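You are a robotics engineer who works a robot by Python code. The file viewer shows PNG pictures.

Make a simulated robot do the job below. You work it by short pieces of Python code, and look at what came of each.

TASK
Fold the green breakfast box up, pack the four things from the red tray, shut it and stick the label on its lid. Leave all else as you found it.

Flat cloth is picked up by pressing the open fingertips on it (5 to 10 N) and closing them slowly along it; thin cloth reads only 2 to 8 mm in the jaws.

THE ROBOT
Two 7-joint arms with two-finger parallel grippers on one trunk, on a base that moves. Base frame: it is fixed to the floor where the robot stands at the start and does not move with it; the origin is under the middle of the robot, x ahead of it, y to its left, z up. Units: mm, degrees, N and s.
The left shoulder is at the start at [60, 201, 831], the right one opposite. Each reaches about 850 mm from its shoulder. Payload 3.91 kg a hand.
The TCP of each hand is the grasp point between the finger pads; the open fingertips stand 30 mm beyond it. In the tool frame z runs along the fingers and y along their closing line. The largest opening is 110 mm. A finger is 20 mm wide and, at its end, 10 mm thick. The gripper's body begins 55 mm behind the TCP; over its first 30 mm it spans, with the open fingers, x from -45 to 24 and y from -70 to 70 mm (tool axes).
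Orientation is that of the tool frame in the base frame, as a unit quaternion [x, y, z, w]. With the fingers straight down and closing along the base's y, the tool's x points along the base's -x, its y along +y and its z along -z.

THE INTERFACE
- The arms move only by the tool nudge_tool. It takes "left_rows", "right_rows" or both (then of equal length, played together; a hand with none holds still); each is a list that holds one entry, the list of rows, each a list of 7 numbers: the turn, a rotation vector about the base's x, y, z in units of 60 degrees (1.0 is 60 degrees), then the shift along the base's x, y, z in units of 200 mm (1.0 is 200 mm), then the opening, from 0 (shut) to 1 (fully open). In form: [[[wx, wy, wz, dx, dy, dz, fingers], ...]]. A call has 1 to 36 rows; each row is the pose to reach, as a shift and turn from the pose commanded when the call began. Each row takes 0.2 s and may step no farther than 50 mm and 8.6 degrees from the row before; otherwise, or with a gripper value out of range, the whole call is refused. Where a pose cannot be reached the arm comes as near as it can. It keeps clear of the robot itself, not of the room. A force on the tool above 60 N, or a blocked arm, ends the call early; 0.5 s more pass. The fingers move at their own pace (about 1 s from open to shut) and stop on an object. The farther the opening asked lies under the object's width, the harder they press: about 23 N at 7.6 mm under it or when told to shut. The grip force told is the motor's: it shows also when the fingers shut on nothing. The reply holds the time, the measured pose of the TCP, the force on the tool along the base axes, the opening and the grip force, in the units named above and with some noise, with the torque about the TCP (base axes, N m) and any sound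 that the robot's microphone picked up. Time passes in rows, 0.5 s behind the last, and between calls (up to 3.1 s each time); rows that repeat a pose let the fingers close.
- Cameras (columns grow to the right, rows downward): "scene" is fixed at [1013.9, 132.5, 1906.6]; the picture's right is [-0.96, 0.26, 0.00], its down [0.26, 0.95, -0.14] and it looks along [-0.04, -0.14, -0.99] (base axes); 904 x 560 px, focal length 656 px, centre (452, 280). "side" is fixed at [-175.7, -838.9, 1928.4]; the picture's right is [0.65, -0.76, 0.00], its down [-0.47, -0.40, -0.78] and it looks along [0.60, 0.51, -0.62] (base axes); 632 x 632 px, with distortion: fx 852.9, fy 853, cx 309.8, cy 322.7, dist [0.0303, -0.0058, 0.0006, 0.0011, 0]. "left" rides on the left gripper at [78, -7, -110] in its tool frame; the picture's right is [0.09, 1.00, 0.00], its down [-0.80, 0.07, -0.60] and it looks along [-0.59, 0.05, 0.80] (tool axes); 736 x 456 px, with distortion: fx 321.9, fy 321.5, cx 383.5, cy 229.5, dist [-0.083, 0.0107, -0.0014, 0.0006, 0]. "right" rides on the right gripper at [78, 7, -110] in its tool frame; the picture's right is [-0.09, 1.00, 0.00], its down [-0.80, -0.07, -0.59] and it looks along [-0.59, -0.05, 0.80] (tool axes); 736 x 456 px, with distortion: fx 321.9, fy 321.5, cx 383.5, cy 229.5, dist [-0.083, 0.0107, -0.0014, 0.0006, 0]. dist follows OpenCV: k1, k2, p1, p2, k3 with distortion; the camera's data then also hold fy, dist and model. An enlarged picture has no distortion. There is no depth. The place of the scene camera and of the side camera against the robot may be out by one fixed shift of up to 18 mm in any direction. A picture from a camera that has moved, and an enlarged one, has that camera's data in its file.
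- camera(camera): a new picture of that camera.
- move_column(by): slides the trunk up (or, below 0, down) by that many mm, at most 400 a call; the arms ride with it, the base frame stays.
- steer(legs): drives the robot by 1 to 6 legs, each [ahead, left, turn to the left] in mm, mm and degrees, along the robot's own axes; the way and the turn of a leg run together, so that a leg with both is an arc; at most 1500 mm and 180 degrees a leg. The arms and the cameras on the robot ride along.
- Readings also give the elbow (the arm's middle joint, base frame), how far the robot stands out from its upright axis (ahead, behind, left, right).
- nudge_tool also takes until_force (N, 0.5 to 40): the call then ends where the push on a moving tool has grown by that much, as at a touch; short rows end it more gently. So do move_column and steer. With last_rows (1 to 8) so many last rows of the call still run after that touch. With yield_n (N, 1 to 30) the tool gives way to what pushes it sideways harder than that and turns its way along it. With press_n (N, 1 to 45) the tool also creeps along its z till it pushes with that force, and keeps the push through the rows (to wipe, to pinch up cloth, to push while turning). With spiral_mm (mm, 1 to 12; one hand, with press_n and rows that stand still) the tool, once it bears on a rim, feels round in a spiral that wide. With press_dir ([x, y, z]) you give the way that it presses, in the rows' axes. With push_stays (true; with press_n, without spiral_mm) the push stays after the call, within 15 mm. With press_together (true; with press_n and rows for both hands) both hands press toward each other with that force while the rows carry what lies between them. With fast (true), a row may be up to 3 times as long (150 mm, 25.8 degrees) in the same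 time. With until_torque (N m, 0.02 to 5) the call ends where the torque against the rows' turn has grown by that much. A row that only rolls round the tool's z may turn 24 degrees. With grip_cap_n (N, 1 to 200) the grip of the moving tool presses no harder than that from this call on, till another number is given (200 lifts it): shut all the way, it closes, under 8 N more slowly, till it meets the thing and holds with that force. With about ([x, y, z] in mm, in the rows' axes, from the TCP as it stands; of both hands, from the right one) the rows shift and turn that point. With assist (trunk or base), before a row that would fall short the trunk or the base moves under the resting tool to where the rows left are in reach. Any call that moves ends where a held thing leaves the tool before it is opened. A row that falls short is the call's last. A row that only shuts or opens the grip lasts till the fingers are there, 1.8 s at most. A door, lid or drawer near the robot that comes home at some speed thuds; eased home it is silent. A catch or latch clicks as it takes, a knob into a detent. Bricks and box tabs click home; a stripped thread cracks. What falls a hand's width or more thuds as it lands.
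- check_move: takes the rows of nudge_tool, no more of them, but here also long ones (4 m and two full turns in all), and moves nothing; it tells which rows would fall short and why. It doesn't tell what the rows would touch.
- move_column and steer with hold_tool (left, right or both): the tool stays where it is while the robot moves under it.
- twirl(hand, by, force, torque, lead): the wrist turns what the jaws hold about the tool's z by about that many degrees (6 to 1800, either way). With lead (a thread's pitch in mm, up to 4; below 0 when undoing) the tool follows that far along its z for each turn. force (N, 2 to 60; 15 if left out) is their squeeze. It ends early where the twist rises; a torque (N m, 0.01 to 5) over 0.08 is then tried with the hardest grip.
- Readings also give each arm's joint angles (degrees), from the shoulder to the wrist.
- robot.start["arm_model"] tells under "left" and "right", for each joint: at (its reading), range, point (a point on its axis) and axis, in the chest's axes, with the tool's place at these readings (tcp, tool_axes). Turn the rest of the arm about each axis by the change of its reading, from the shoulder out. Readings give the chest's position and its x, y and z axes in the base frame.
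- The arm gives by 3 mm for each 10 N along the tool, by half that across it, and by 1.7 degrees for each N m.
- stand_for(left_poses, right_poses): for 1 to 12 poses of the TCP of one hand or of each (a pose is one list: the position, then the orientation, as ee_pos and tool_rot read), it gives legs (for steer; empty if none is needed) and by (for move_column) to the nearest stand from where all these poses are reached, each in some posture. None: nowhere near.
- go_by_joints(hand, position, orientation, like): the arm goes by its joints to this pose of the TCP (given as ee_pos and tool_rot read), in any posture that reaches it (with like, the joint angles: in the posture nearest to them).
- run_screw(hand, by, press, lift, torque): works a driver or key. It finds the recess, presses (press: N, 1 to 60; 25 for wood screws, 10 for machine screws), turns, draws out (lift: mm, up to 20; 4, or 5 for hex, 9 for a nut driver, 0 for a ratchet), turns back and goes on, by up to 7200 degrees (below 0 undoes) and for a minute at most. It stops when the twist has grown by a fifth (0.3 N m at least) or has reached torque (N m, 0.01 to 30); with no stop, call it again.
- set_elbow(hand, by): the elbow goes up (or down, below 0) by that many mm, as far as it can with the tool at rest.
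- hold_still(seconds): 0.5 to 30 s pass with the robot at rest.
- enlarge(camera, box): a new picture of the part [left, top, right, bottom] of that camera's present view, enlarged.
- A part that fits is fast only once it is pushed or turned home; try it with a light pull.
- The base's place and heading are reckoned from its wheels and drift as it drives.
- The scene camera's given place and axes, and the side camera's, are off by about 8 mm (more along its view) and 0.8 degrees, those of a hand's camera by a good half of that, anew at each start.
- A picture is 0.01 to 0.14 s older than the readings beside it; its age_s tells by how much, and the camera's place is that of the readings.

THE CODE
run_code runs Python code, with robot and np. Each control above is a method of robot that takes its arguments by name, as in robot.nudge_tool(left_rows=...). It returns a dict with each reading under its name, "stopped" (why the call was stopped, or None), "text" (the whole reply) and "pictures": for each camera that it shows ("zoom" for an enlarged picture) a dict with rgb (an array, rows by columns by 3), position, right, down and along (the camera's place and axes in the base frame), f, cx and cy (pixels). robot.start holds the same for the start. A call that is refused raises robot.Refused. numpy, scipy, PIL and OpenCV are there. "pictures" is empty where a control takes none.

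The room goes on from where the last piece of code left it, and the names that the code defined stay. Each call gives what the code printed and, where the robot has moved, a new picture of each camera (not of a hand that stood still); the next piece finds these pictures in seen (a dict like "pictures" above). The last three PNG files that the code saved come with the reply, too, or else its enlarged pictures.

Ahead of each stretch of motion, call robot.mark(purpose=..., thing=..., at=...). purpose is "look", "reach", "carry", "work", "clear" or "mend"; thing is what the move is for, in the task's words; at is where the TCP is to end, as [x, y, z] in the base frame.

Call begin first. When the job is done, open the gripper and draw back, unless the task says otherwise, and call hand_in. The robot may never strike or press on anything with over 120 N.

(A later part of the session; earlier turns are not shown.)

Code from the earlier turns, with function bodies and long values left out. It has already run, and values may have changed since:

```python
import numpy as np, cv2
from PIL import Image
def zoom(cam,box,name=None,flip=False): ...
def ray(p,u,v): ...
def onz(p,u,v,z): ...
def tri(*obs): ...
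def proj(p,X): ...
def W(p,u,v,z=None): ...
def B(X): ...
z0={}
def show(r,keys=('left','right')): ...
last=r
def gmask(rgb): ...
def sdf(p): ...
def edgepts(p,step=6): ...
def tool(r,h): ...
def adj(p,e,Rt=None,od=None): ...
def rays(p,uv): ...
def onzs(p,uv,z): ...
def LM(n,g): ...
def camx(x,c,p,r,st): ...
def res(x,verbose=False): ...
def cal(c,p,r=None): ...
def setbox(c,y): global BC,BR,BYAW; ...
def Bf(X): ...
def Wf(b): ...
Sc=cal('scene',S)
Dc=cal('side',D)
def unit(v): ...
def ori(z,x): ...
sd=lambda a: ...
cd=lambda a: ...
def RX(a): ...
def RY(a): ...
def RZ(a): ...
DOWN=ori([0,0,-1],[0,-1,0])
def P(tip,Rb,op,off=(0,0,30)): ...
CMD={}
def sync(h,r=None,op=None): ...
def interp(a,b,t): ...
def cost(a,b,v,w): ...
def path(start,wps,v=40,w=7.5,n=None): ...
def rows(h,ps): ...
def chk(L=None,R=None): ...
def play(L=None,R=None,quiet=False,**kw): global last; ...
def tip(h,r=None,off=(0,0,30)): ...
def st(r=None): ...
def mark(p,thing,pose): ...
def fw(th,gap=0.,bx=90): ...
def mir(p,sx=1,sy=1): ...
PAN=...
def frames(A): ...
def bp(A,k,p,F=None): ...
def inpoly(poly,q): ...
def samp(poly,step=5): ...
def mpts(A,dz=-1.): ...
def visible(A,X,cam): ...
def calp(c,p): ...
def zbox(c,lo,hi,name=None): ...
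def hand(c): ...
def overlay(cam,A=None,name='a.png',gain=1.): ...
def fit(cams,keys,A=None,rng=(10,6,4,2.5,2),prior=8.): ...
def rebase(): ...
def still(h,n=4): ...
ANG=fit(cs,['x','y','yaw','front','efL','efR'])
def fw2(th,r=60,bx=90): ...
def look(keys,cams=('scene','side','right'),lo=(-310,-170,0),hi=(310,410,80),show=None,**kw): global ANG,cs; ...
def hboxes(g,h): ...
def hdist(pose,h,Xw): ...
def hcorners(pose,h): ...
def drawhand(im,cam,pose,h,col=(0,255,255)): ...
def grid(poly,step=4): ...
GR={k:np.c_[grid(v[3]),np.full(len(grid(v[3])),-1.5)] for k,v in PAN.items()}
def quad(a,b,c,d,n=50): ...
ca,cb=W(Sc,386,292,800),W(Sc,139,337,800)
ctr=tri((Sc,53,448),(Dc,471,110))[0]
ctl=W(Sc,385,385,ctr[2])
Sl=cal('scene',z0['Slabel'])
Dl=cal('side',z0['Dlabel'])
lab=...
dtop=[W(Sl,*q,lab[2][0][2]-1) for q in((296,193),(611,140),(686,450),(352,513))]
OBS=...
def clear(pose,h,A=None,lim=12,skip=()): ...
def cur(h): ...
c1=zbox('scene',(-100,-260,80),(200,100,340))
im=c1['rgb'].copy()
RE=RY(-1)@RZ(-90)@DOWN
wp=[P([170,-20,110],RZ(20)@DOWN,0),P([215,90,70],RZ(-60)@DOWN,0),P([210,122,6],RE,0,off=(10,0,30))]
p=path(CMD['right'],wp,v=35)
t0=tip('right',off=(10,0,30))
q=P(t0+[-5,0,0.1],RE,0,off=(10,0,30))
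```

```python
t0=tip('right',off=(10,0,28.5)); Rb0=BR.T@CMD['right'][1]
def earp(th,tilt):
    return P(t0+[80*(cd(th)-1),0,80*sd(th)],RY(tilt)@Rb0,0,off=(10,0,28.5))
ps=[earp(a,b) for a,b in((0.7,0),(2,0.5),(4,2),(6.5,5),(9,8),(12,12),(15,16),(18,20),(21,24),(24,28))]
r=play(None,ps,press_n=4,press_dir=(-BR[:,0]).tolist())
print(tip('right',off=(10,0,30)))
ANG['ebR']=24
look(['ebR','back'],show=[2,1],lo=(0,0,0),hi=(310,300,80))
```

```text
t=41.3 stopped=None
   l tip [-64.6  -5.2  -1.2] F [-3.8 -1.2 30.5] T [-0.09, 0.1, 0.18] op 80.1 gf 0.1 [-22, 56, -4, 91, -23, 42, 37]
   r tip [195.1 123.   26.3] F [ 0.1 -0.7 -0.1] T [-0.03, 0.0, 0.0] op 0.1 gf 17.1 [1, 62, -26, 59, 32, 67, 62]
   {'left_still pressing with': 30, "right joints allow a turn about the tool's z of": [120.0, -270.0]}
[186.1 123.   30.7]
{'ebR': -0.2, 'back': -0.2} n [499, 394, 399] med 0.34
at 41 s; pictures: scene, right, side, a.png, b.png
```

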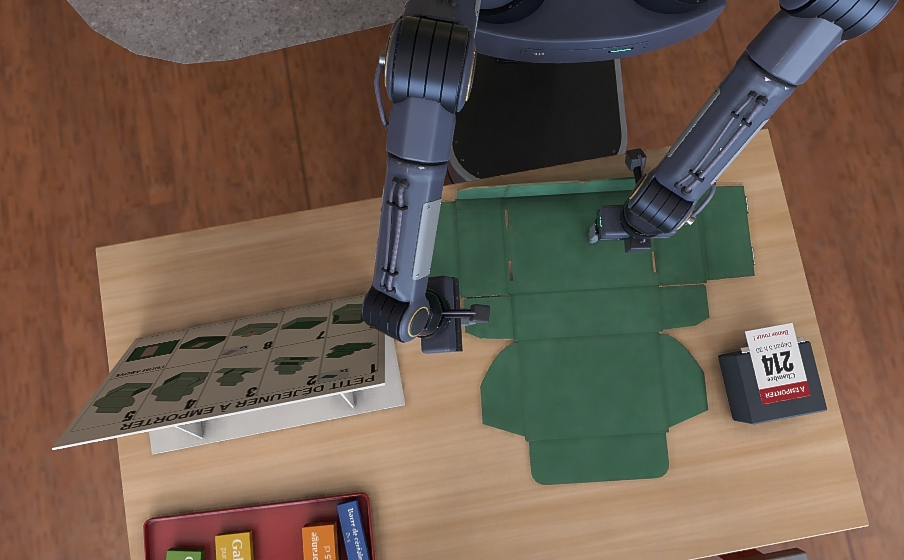

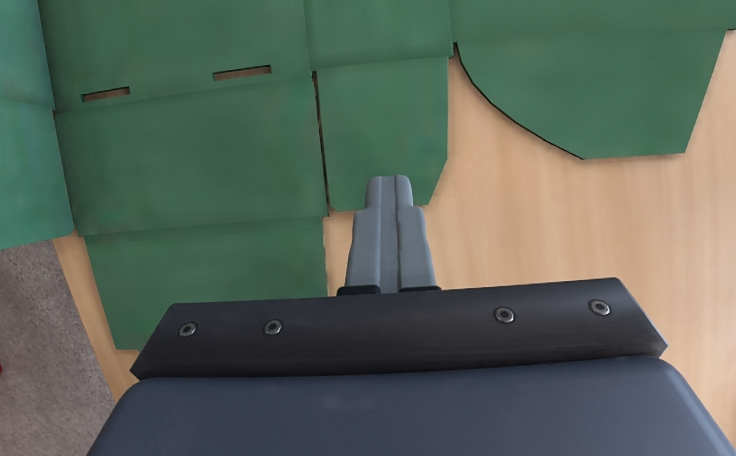

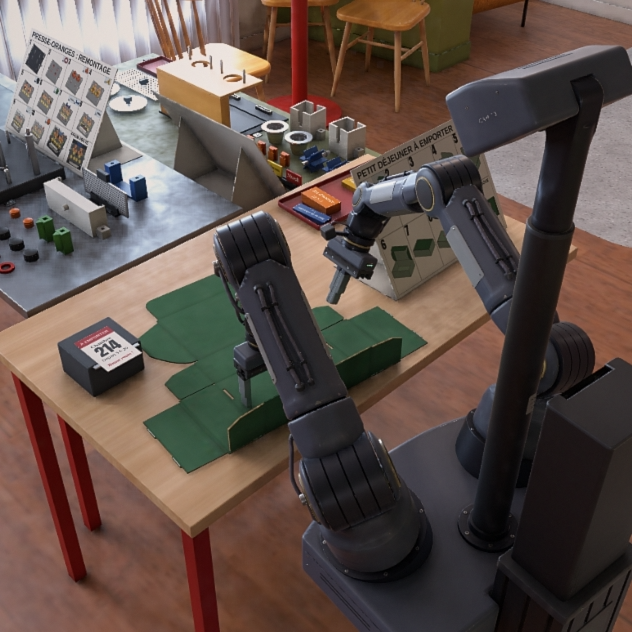

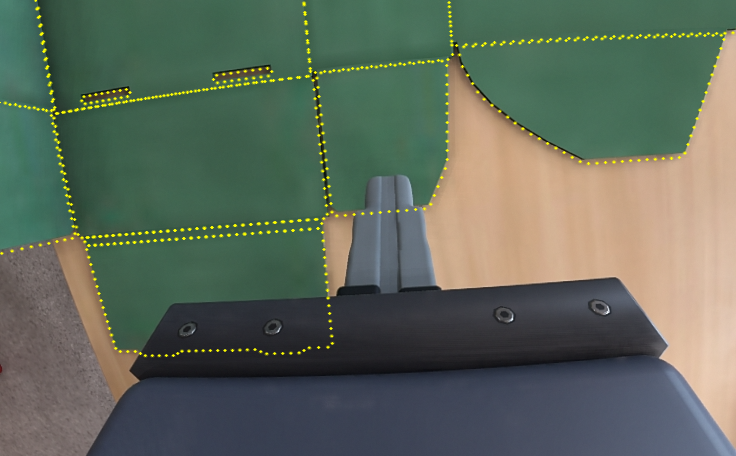

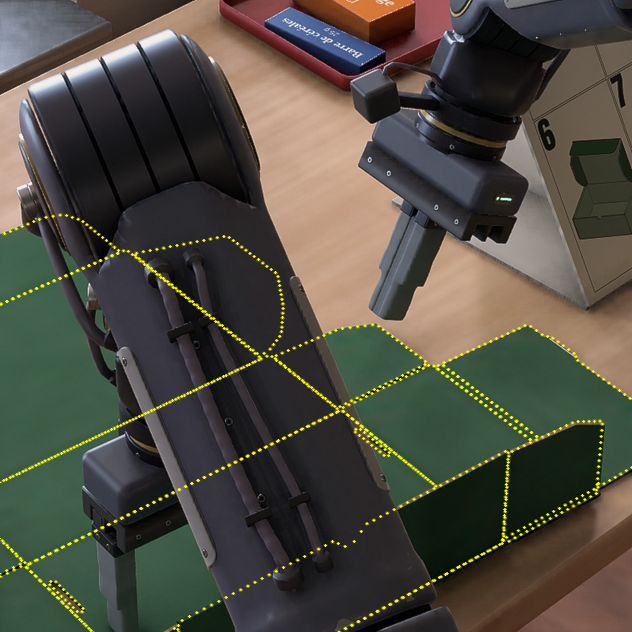

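```python
ANG.update(ebR=0,back=0,efL=0,efR=0); rebase()
OLD=(BC.copy(),BYAW)
te=[W(Sc,768,129,800),W(Sc,97,248,800)]; tyaw=np.degrees(np.arctan2(*(te[1]-te[0])[[1,0]])); print('edge',Bf(te[0]),Bf(te[1]),tyaw,BYAW)
# new place: square to the table, floor's front crease 24 mm beyond the edge
u=unit(te[1]-te[0]); nrm=np.array([-u[1],u[0],0]); s_=(BC-te[0])@u
NEWC=te[0]+u*(s_-5)+nrm*60; NEWC[2]=BC[2]; NEW=(NEWC,tyaw); print('new centre in old frame',Bf(NEWC))
setbox(*NEW); print('card',Bf(ca),Bf(ctl),'label',Bf(lab[0][0]),'disp',Bf(dtop[0]),'robot',Bf(last['chest position']))
def stick(a,up=(0,0,1)): return ori(-unit(a),up)
def adir(th):
    T=[20,45,90,135]; V=np.array([(0.79,-0.22,0.57),(0.87,-0.22,0.44),(0.92,-0.15,0.35),(0.92,0.0,0.38)]); return unit([np.interp(th,T,V[:,i]) for i in range(3)])
def bw(th,r=58,gap=0.,A=None):
    A={**(A or ANG),'back':th}; a=adir(th); e2=np.array([0,cd(th),sd(th)]); e3=np.array([0,-sd(th),cd(th)])
    X=Wf(bp(A,'back',GR['back'])); base=np.array([np.interp(th,[20,90],[118,110]),84,-1.5])+r*e2
    for o in np.arange(40,0,-.5):
        q=P(base-o*e3,stick(a),0)
        if min(v.min() for k,v in hdist(q,'right',X).items() if k[:3] in('tip','fin'))<1.5+gap: break
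    return q
def earfree(q,A,k='ebR',h='right'):
    for al in range(0,70,2):
        X=Wf(bp({**A,k:al},k,GR[k]))
        if min(v.min() for v in hdist(q,h,X).values())>0.5: return al
for th in(22,26,30,45,60,75,90,105,120,135):
    q=bw(th); A={**ANG,'back':th,'lid':8 if th>100 else -5}; A['ebR']=earfree(q,A) or 0
    print(th,Bf(q[0]+q[1]@[0,0,30]),'ear',A['ebR'],clear(q,'right',A,skip=('ebR',)))
setbox(*OLD)
```

```text
edge [-343.8 -176.1   -2.6] [819.2 -36.9  -2.6] -5.496709979293251 -12.325393163212714
new centre in old frame [  3.8 -74.1   0. ]
card [344.1 102.   -2.6] [344.3 250.5 259.7] label [-201.7  272.    71. ] disp [-187.   304.    71.2] robot [ -76.1 -411.   256.6]
22 [117.8 146.6  -1.6] ear 64 ['back/tip- -0', 'dfR/fin+ 8', 'table/tip+ -7']
26 [117.3 146.7   2.4] ear 64 ['back/tip- -0', 'dfR/fin+ 8', 'table/tip+ -3']
30 [116.9 146.    7.1] ear 64 ['back/tip- -0', 'dfR/fin+ 8', 'table/tip+ 1']
45 [115.1 140.9  23.6] ear 62 ['back/tip- -0', 'dfR/fin+ 9']
60 [113.4 131.2  38.2] ear 60 ['back/tip- -0', 'lid/tip- 12', 'dfR/fin- 9']
75 [111.7 116.4  49.9] ear 58 ['back/tip- -0', 'lid/tip- 8', 'dfR/fin- 6']
90 [110.   98.   56.5] ear 64 ['back/tip- -0', 'lid/tip- 5', 'dfR/fin- 2', 'dfR/cam 6']
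105 [110.  82.  58.] ear 22 ['back/tip- -0', 'lid/tip- 6', 'dfR/fin- 1', 'dfR/rail 6']
120 [110.   67.6  56. ] ear 2 ['back/tip- -0', 'lid/tip- 11', 'dfR/fin- 8', 'dfR/rail -1']
135 [110.   52.9  49.4] ear 0 ['back/tip- -0']
at 41 s; pictures: none, as the robot has not moved
```

```python
RLw=RZ(-90)@DOWN
sync('left',op=80)
Lp=path(CMD['left'],[P([-62,-8,40],DOWN,70),P([-45,-25,100],RZ(-35)@DOWN,40),P([0,-84.5,95],RLw,26),P([0,-84.5,35],RLw,26)],v=30)
Rp=path(CMD['right'],[P([235,95,130],RY(25)@RZ(-90)@DOWN,0)],v=30)
chk(Lp,Rp); print([clear(q,'left',lim=8) for q in Lp[2:]], clear(Rp[-1],'right',lim=30))
mark('reach','front wall of the box',Lp[-1])
play(Lp,Rp)
play([(CMD['left'][0],CMD['left'][1],0.)]*2);
```

```text
every row is in reach
[[], [], [], [], [], [], [], [], [], [], [], [], [], []] []
t=45.9 stopped=None
   l tip [ -0.2 -84.1  25.6] F [0.8 0.5 0.1] T [0.0, 0.0, -0.02] op 25.9 gf 0.0 [-21, 54, 14, 101, -42, 46, -25]
   r tip [236.4  93.  128.8] F [-1.1 -0.5 -0.2] T [0.02, 0.0, 0.0] op 0.1 gf 17.0 [-2, 48, -29, 64, 26, 75, 64]
   {"left joints allow a turn about the tool's z of": [160.0, -270.0], "right joints allow a turn about the tool's z of": [120.0, -260.0]}
t=46.8 stopped=None
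   l tip [  0.  -84.3  25.7] F [ 0.3 -1.2  1.5] T [-0.01, -0.03, 0.04] op 3.0 gf 22.9 [-21, 54, 14, 101, -42, 46, -25]
   r tip [236.2  93.1 128.8] F [ 0.6 -0.7  0.1] T [0.01, 0.02, -0.02] op 0.1 gf 17.1 [-2, 48, -29, 64, 26, 75, 64]
   {'left_mean force': [-0.3, -0.17, -0.01], 'right_mean force': [-0.13, 0.08, 0.01], "left joints allow a turn about the tool's z of": [160.0, -270.0]}
at 47 s; pictures: scene, right, left, side
```

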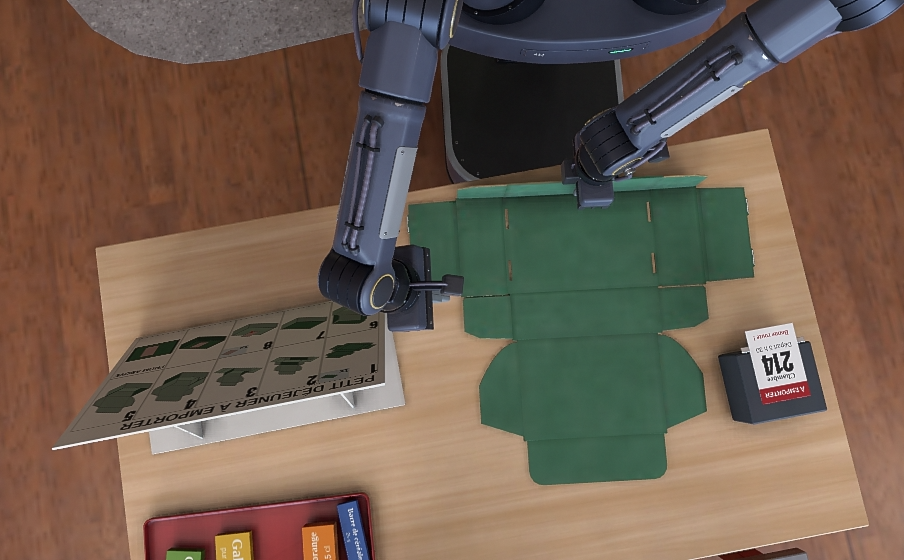

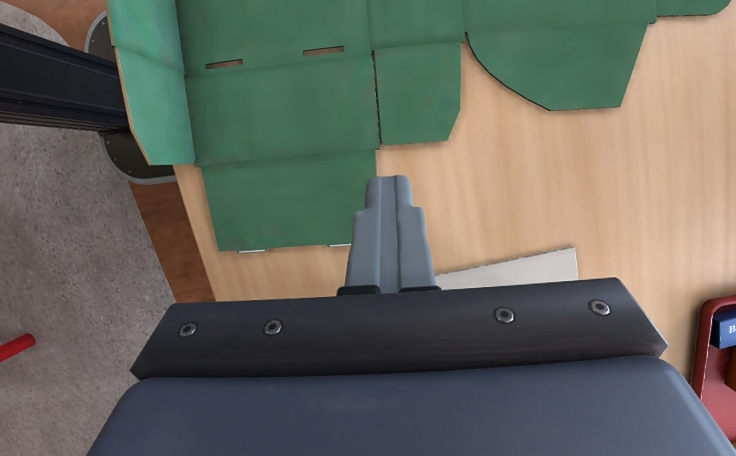

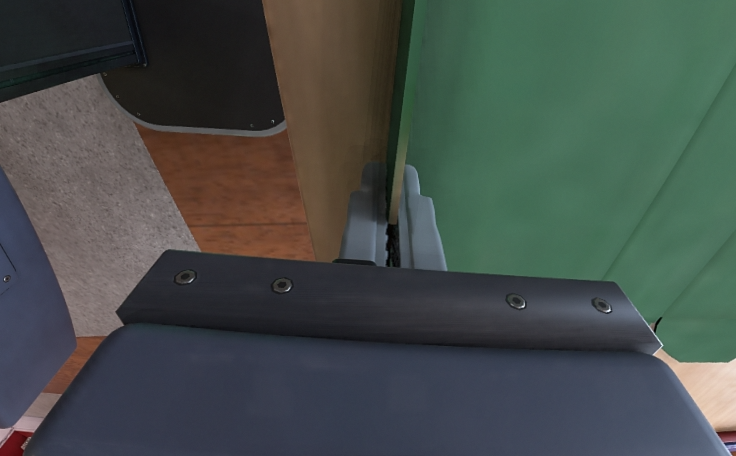

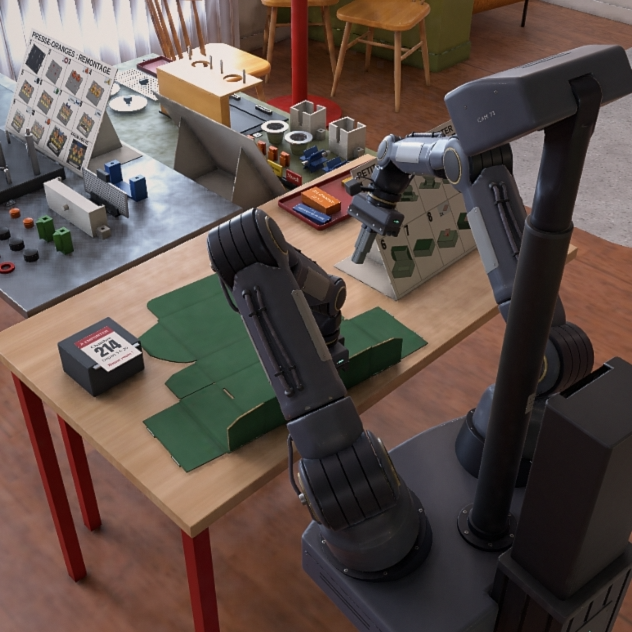

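```python
sync('left');sync('right')
_play=play
def play(L=None,R=None,**kw):
    r=_play(L,R,**kw)
    for h,p in(('left',L),('right',R)):
        if not p: continue
        F=np.array(r.get(h+'_mean force',r[h+'_wrist_force']))
        if np.linalg.norm(F)<2.5 and 'press_n' not in kw: sync(h)
        elif 'press_n' in kw:
            sync(h); t,Rm,o=CMD[h]; f=Rm.T@F; CMD[h]=(t-Rm@(f*[.15,.15,.31]),Rm,o)
    return r
setbox(*NEW)
Lp=path(CMD['left'],[P([0,-88,120],RLw,0)],v=15)
chk(Lp); mark('carry','green breakfast box',Lp[-1])
play(Lp+[Lp[-1]]*2)
ANG.update(pitch=-17,z=68,y=-8,front=107,back=2,lid=6,tuck=4)
look(['x','y','z','yaw','pitch','front','back','lid','tuck','outR','outL'],show=[0,1,2],hi=(310,410,160))
```

```text
every row is in reach
t=49.1 stopped=None
   l tip [ -0.2 -88.4 119.2] F [-0.4 -0.  -0.4] T [-0.01, -0.01, 0.05] op 3.0 gf 22.8 [-28, 38, 20, 110, -33, 54, -13]
   r tip [250.4 138.6 128.8] F [-0.7  0.   0. ] T [0.0, -0.01, -0.01] op 0.1 gf 16.9 [-2, 48, -29, 64, 26, 75, 64]
   {'left_mean force': [0.13, -0.01, -0.64], 'right_mean force': [-0.09, -0.24, 0.79], "left joints allow a turn about the tool's z of": [180.0, -250.0]}
{'x': -0.5, 'y': -4.5, 'z': 75.1, 'yaw': -0.4, 'pitch': -12.4, 'front': 104.9, 'back': 0.7, 'lid': 1.4, 'tuck': 0.6, 'outR': -0.2, 'outL': 0.2} n [1248, 692, 387] med 0.34
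at 49 s; pictures: scene, left, side, a.png, b.png, c.png
```

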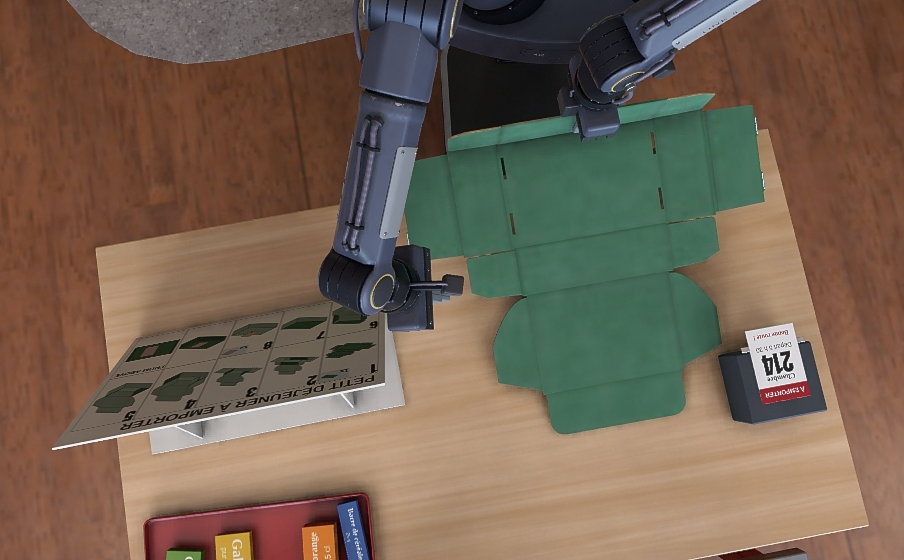

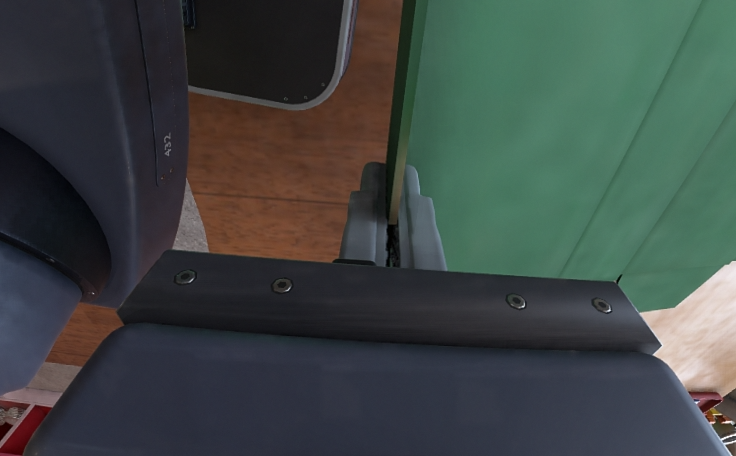

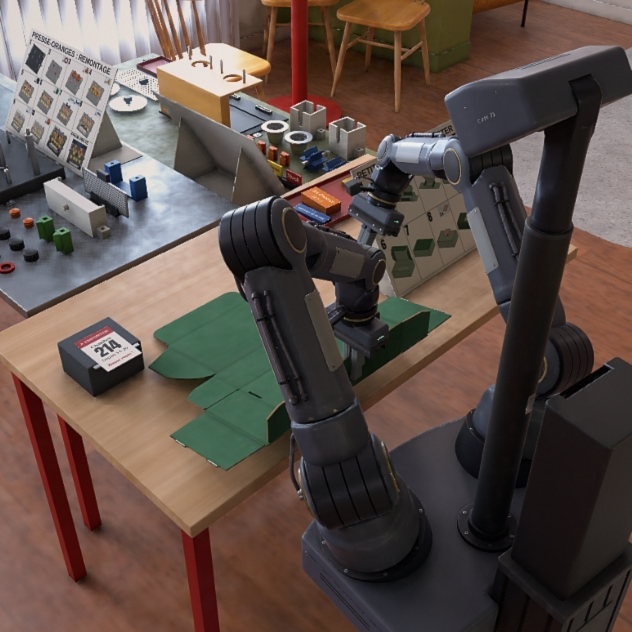

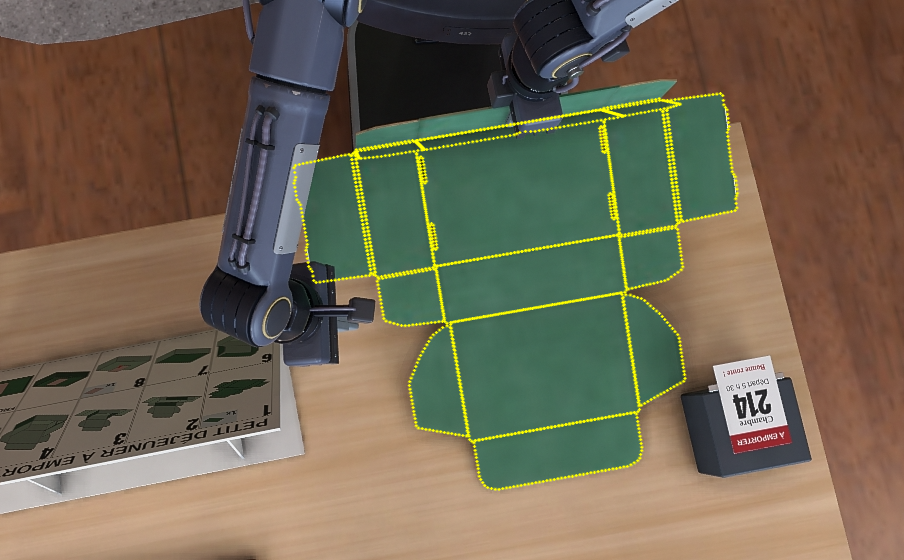

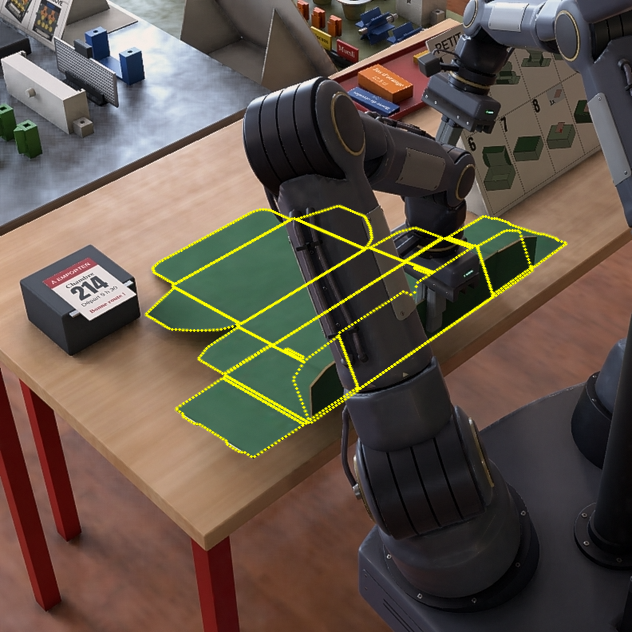

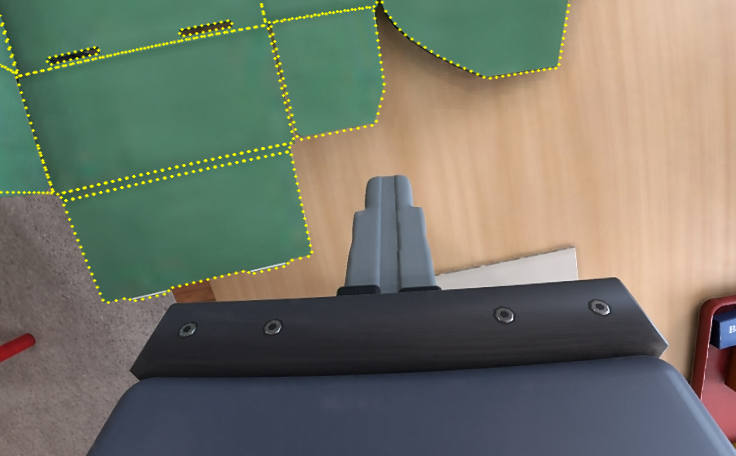

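```python
ANG['front']=78
def earfree(q,A,k='ebR',h='right'):
    G=GR[k][np.abs(GR[k][:,0])>140]
    for al in range(0,80,2):
        X=Wf(bp({**A,k:al},k,G))
        if min(v.min() for v in hdist(q,h,X).values())>1.: return al
print(bp(ANG,'back',[125,142]),bp(ANG,'outR',[206,85]),bp(ANG,'inR',[289,78]))
for a in([0.79,-0.1,0.6],[0.76,-0.12,0.64],[0.82,-0.05,0.56]):
  print(a)
  for t in([215,140,30],[185,140,14],[150,140,12],[116,140,12]):
    q=P(t,stick(a),0); A=dict(ANG); A['ebR']=earfree(q,A); print('  ',t,A['ebR'],clear(q,'right',A,lim=20,skip=('ebR',)))
```

```text
[125.6 133.3  45.4] [206.1  76.8  56.6] [289.1  69.3  57.8]
[0.79, -0.1, 0.6]
   [215, 140, 30] 0 ['inR/rail 5', 'card/neck 3']
   [185, 140, 14] 2 ['inR/rail 0', 'card/neck 9', 'table/tip+ 9']
   [150, 140, 12] 26 ['outR/rail 6', 'spR/rail 2', 'inR/rail -1', 'dfR/tip+ 20', 'card/wrist 10', 'table/tip+ 7']
   [116, 140, 12] 44 ['back/fin+ 4', 'lid/tip+ 11', 'outR/rail -6', 'spR/house -2', 'inR/house -0', 'dfR/fin+ 3', 'table/tip+ 7']
[0.76, -0.12, 0.64]
   [215, 140, 30] 0 ['inR/rail 8', 'card/house 7']
   [185, 140, 14] 4 ['inR/rail -2', 'card/neck 17', 'table/tip+ 9']
   [150, 140, 12] 30 ['outR/rail 4', 'spR/rail 0', 'inR/rail -3', 'dfR/tip+ 19', 'card/wrist 19', 'table/tip+ 7']
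   [116, 140, 12] 48 ['back/fin+ 3', 'lid/fin+ 10', 'outR/rail -6', 'spR/house 2', 'inR/house 6', 'dfR/fin+ 3', 'table/tip+ 7']
[0.82, -0.05, 0.56]
   [215, 140, 30] 0 ['inR/rail 10', 'card/neck -7']
   [185, 140, 14] 2 ['inR/rail 6', 'card/wrist -4', 'table/tip+ 8']
   [150, 140, 12] 16 ['outR/rail 10', 'spR/rail 8', 'inR/rail 5', 'dfR/tip+ 20', 'card/wrist -5', 'table/tip+ 6']
   [116, 140, 12] 42 ['back/fin+ 5', 'lid/tip+ 11', 'outR/rail -1', 'spR/rail 4', 'inR/house 4', 'dfR/fin+ 3', 'card/wrist 5', 'table/tip+ 6']
at 49 s; pictures: none, as the robot has not moved
```

```python
A_l=dict(ANG)
def lifted(H):
    f=H/93.5; A=dict(A_l)
    for k in('z','pitch','back','lid','tuck'): A[k]=A_l[k]*f
    A['y']=-4+(A_l['y']+4)*f; A['front']=90+A['pitch']; return A
steps=[([228,142,40],[.48,-.12,.87],93.5),([205,142,14],[.55,-.14,.82],85),([178,142,9],[.65,-.15,.74],72),([148,142,8],[.74,-.16,.65],64),([116,142,8],[.79,-.16,.59],62)]
for t,a,H in steps:
    q=P(t,stick(a,(0,.12,1)),0); A=lifted(H); A['ebR']=earfree(q,A); print('  ',t,A['ebR'],clear(q,'right',A,lim=20,skip=('ebR',)))
Rw=[P(t,stick(a,(0,.12,1)),0) for t,a,H in steps]; Lw=[P([0,-88,25.7+H],RLw,0) for t,a,H in steps]
def both(Lw,Rw,v=20,w=6):
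    Lp=[];Rp=[];l=CMD['left'];r_=CMD['right']
    for a,b in zip(Lw,Rw):
        n=int(np.ceil(max(cost(l,a,v,w),cost(r_,b,v,w),1e-3))); Lp+=[interp(l,a,(i+1)/n) for i in range(n)]; Rp+=[interp(r_,b,(i+1)/n) for i in range(n)]; l,r_=a,b
    return Lp,Rp
Lp,Rp=both(Lw,Rw); chk(Lp,Rp)
```

```text
[228, 142, 40] 0 ['card/house 16']
   [205, 142, 14] 6 ['table/tip+ 10']
   [178, 142, 9] 20 ['inR/rail 18', 'table/tip+ 4']
   [148, 142, 8] 44 ['back/tip- 17', 'outR/rail 12', 'spR/rail 12', 'inR/rail 12', 'dfR/tip+ 15', 'table/tip+ 2']
   [116, 142, 8] 60 ['back/tip- -2', 'lid/tip+ 5', 'outR/rail 7', 'spR/house 17', 'inR/house 20', 'dfR/tip+ 6', 'table/tip+ 1']
every row is in reach
at 49 s; pictures: scene, side
```

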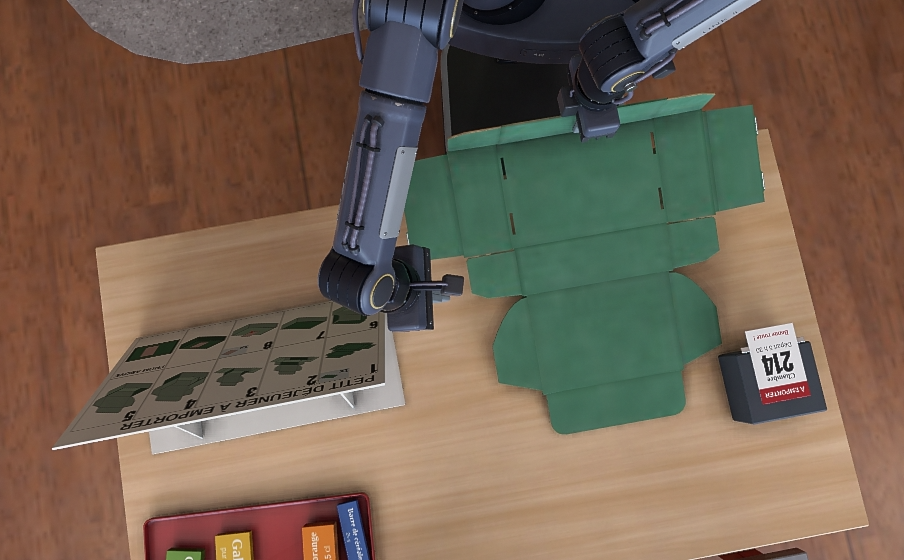

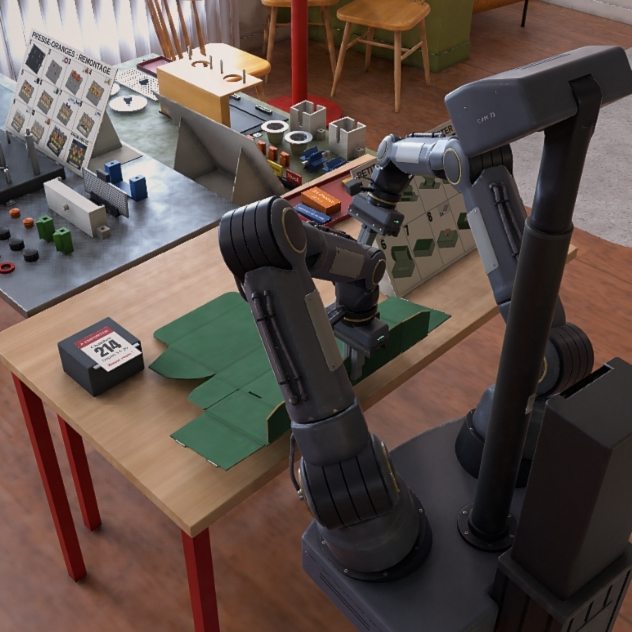

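```python
steps=[([228,142,40],[.48,-.12,.87],93.5),([205,142,14],[.55,-.14,.82],88),([178,142,10],[.66,-.15,.73],75),([155,142,9],[.76,-.16,.63],58),([139,142,9],[.80,-.16,.58],35)]
for t,a,H in steps:
    q=P(t,stick(a,(0,.08,1)),0); A=lifted(H); A['ebR']=earfree(q,A); print('  ',t,A['ebR'],clear(q,'right',A,lim=15,skip=('ebR',)))
Rw=[P(t,stick(a,(0,.08,1)),0) for t,a,H in steps]; Lw=[P([0,-88+4*(1-H/93.5),25.7+H],RLw,0) for t,a,H in steps]
Lp,Rp=both(Lw,Rw,v=20)
mark('reach','back wall of the box',Rp[-1])
play(Lp,Rp)
ANG=lifted(35); ANG['ebR']=30
look(['x','y','z','yaw','pitch','back','lid','ebR'],show=[2,1],hi=(310,410,160))
```

```text
[228, 142, 40] 0 []
   [205, 142, 14] 4 ['table/tip+ 10']
   [178, 142, 10] 18 ['inR/rail 14', 'table/tip+ 5']
   [155, 142, 9] 28 ['spR/rail 14', 'inR/rail 12', 'table/tip+ 3']
   [139, 142, 9] 40 ['back/tip- 5', 'dfR/tip+ 8', 'table/tip+ 3']
t=52.3 stopped=None
   l tip [ -4.8 -95.7  58.5] F [-13.4 -18.1   1.5] T [-0.88, -0.21, 0.47] op 3.7 gf 23.4 [-28, 46, 16, 113, -38, 44, -9]
   r tip [148.4 148.8  17.4] F [18.5 13.9 11.7] T [-0.21, 0.29, 0.13] op 0.1 gf 16.8 [13, 62, -12, 70, 49, 67, 53]
   {"left joints allow a turn about the tool's z of": [180.0, -270.0], "right joints allow a turn about the tool's z of": [120.0, -280.0]}
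{'x': -14.8, 'y': -12.7, 'z': 23.6, 'yaw': 3.1, 'pitch': -4.3, 'back': -1.3, 'lid': 4.6, 'ebR': 26.8} n [1000, 655, 288] med 0.54
at 52 s; pictures: scene, right, left, side, a.png, b.png
```

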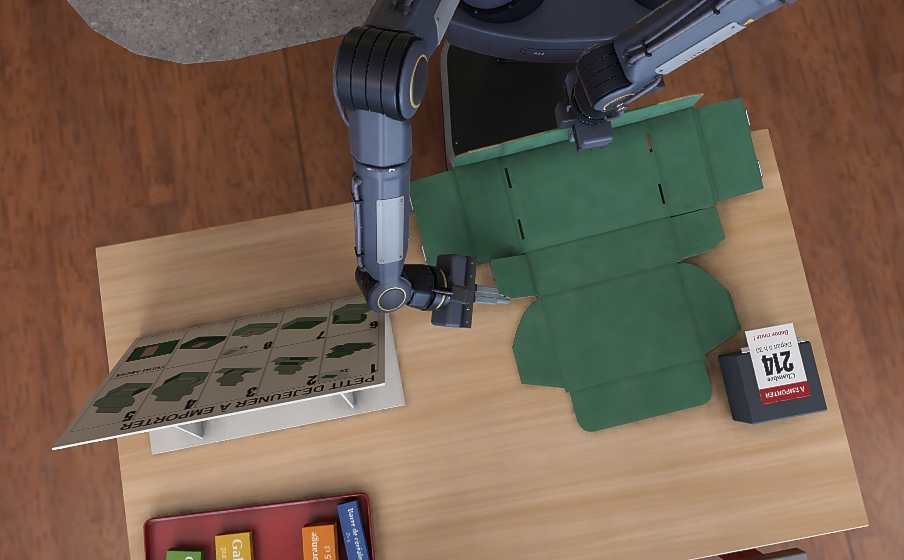

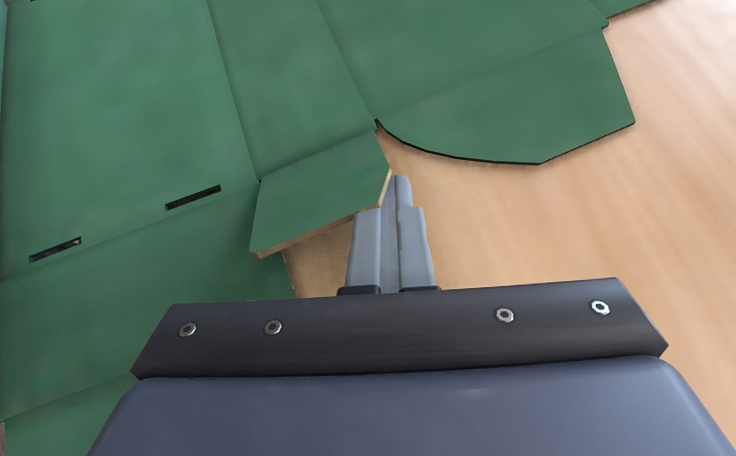

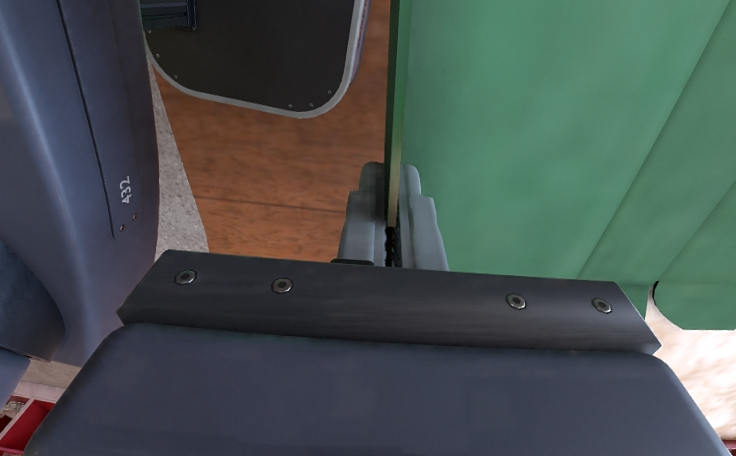

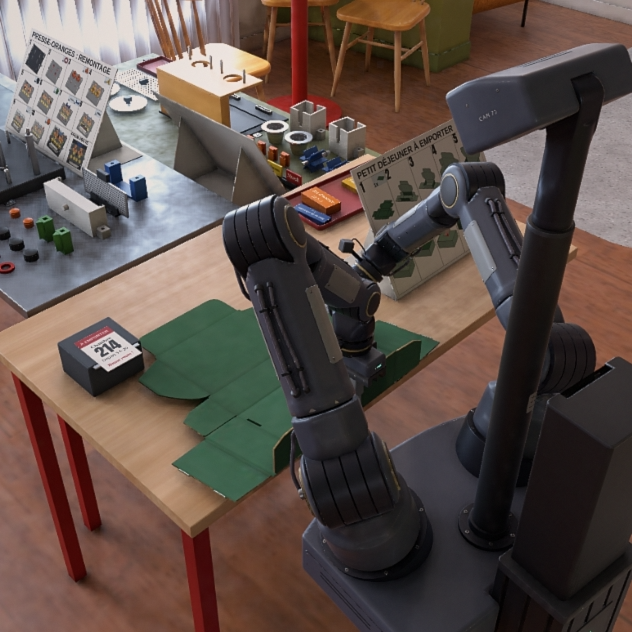

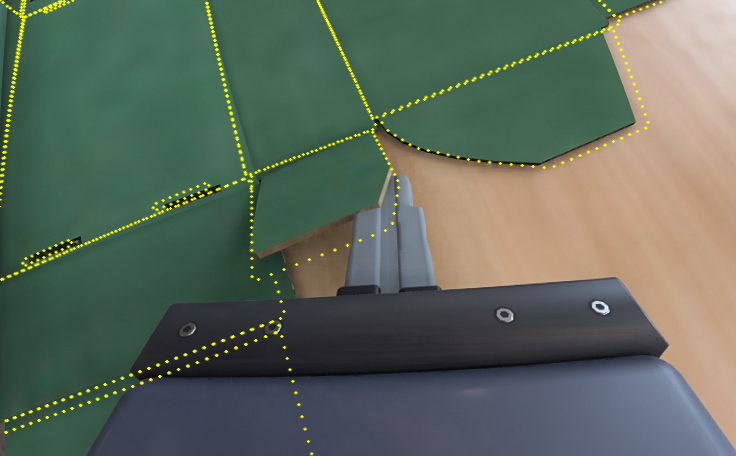

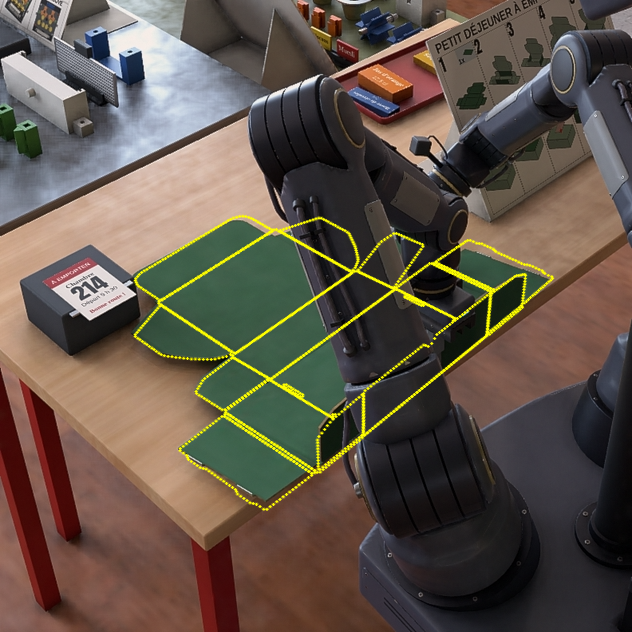

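```python
ANG['roll']=3; ANG['ebR']=40
look(['x','y','z','yaw','pitch','roll','front','back','lid','ebR','outR'],show=[2],hi=(310,410,160),cams=('scene','side','right','left'))
zoom('right',[300,140,470,260],'b.png'); zoom('scene',[705,310,845,435],'c.png'); print(Bf(CMD['right'][0]),Bf(last['right_ee_pos']))
```

```text
{'x': -16.8, 'y': -13.1, 'z': 20.6, 'yaw': 4.0, 'pitch': -8.2, 'roll': 3.2, 'front': 83.2, 'back': 7.0, 'lid': 1.2, 'ebR': 39.7, 'outR': 2.0} n [1312, 817, 423, 293] med 0.37
[172.3 143.7  34.8] [172.3 143.7  34.8]
at 52 s; pictures: a.png, b.png, c.png
```

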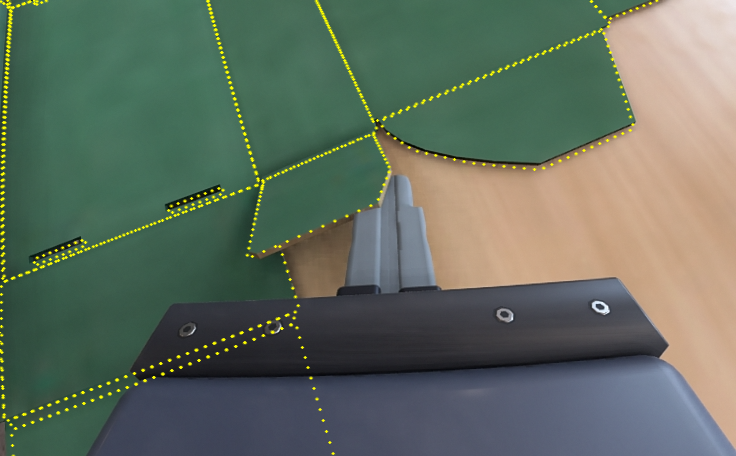

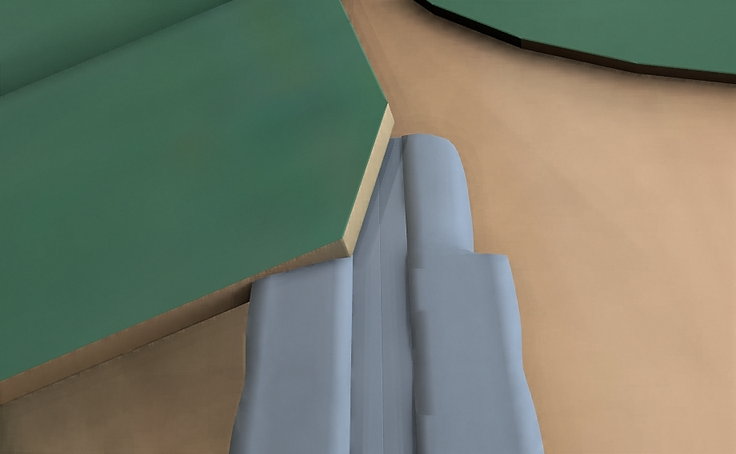

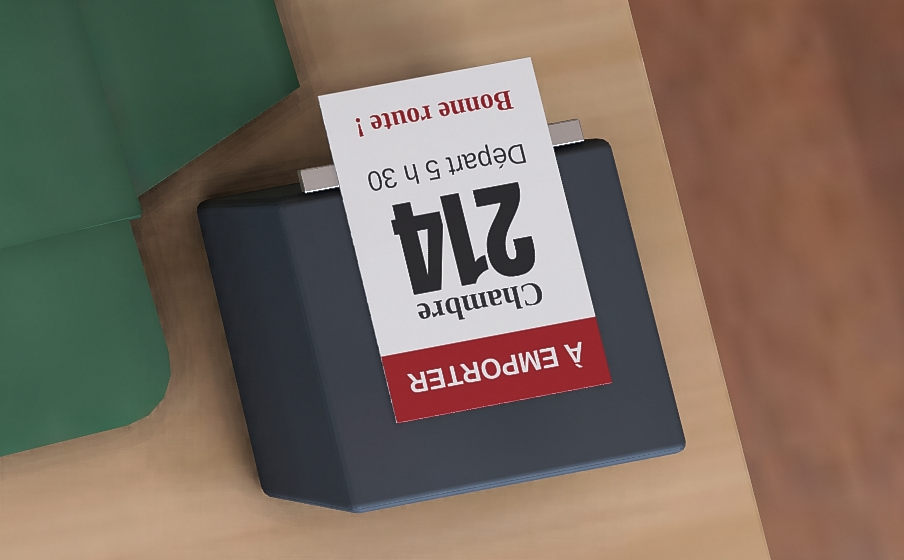

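```python
CMD['left']=Lp[-1]; CMD['right']=Rp[-1]
Lb,Rb=both([Lw[3],Lw[2],Lw[1],Lw[0]],[P([170,144,12],stick([.76,-.16,.63],(0,.08,1)),0),P([195,144,16],stick([.68,-.17,.71],(0,.08,1)),0),P([218,142,28],stick([.58,-.18,.79],(0,.08,1)),0),P([236,135,65],stick([.52,-.22,.83],(0,.08,1)),0)],v=20)
print(clear(Rb[-1],'right',lifted(93.5),lim=25))
mark('mend','back wall of the box',Rb[-1])
play(Lb,Rb)
ANG=lifted(93.5)
look(['x','y','z','yaw','pitch','roll','front','back','lid','ebR','outR'],show=[2,0],hi=(310,410,160),cams=('scene','side','right','left'))
```

```text
['card/rail 23']
t=54.6 stopped=None
   l tip [ -0.2 -89.  119.7] F [-0.4  0.7 -0.6] T [-0.03, -0.04, 0.0] op 2.7 gf 23.1 [-28, 38, 20, 110, -33, 53, -12]
   r tip [237.1 136.2  65.3] F [ 0.4 -0.5  0.2] T [0.02, 0.02, 0.04] op 0.1 gf 17.4 [4, 49, -25, 76, 40, 60, 70]
   {"left joints allow a turn about the tool's z of": [180.0, -250.0], "right joints allow a turn about the tool's z of": [110.0, -300.0]}
{'x': -5.0, 'y': -5.9, 'z': 72.1, 'yaw': 0.4, 'pitch': -13.8, 'roll': 3.1, 'front': 74.7, 'back': 2.9, 'lid': 2.6, 'ebR': 20.2, 'outR': 1.2} n [1351, 789, 249, 368] med 0.35
at 55 s; pictures: scene, right, left, side, a.png, b.png
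```

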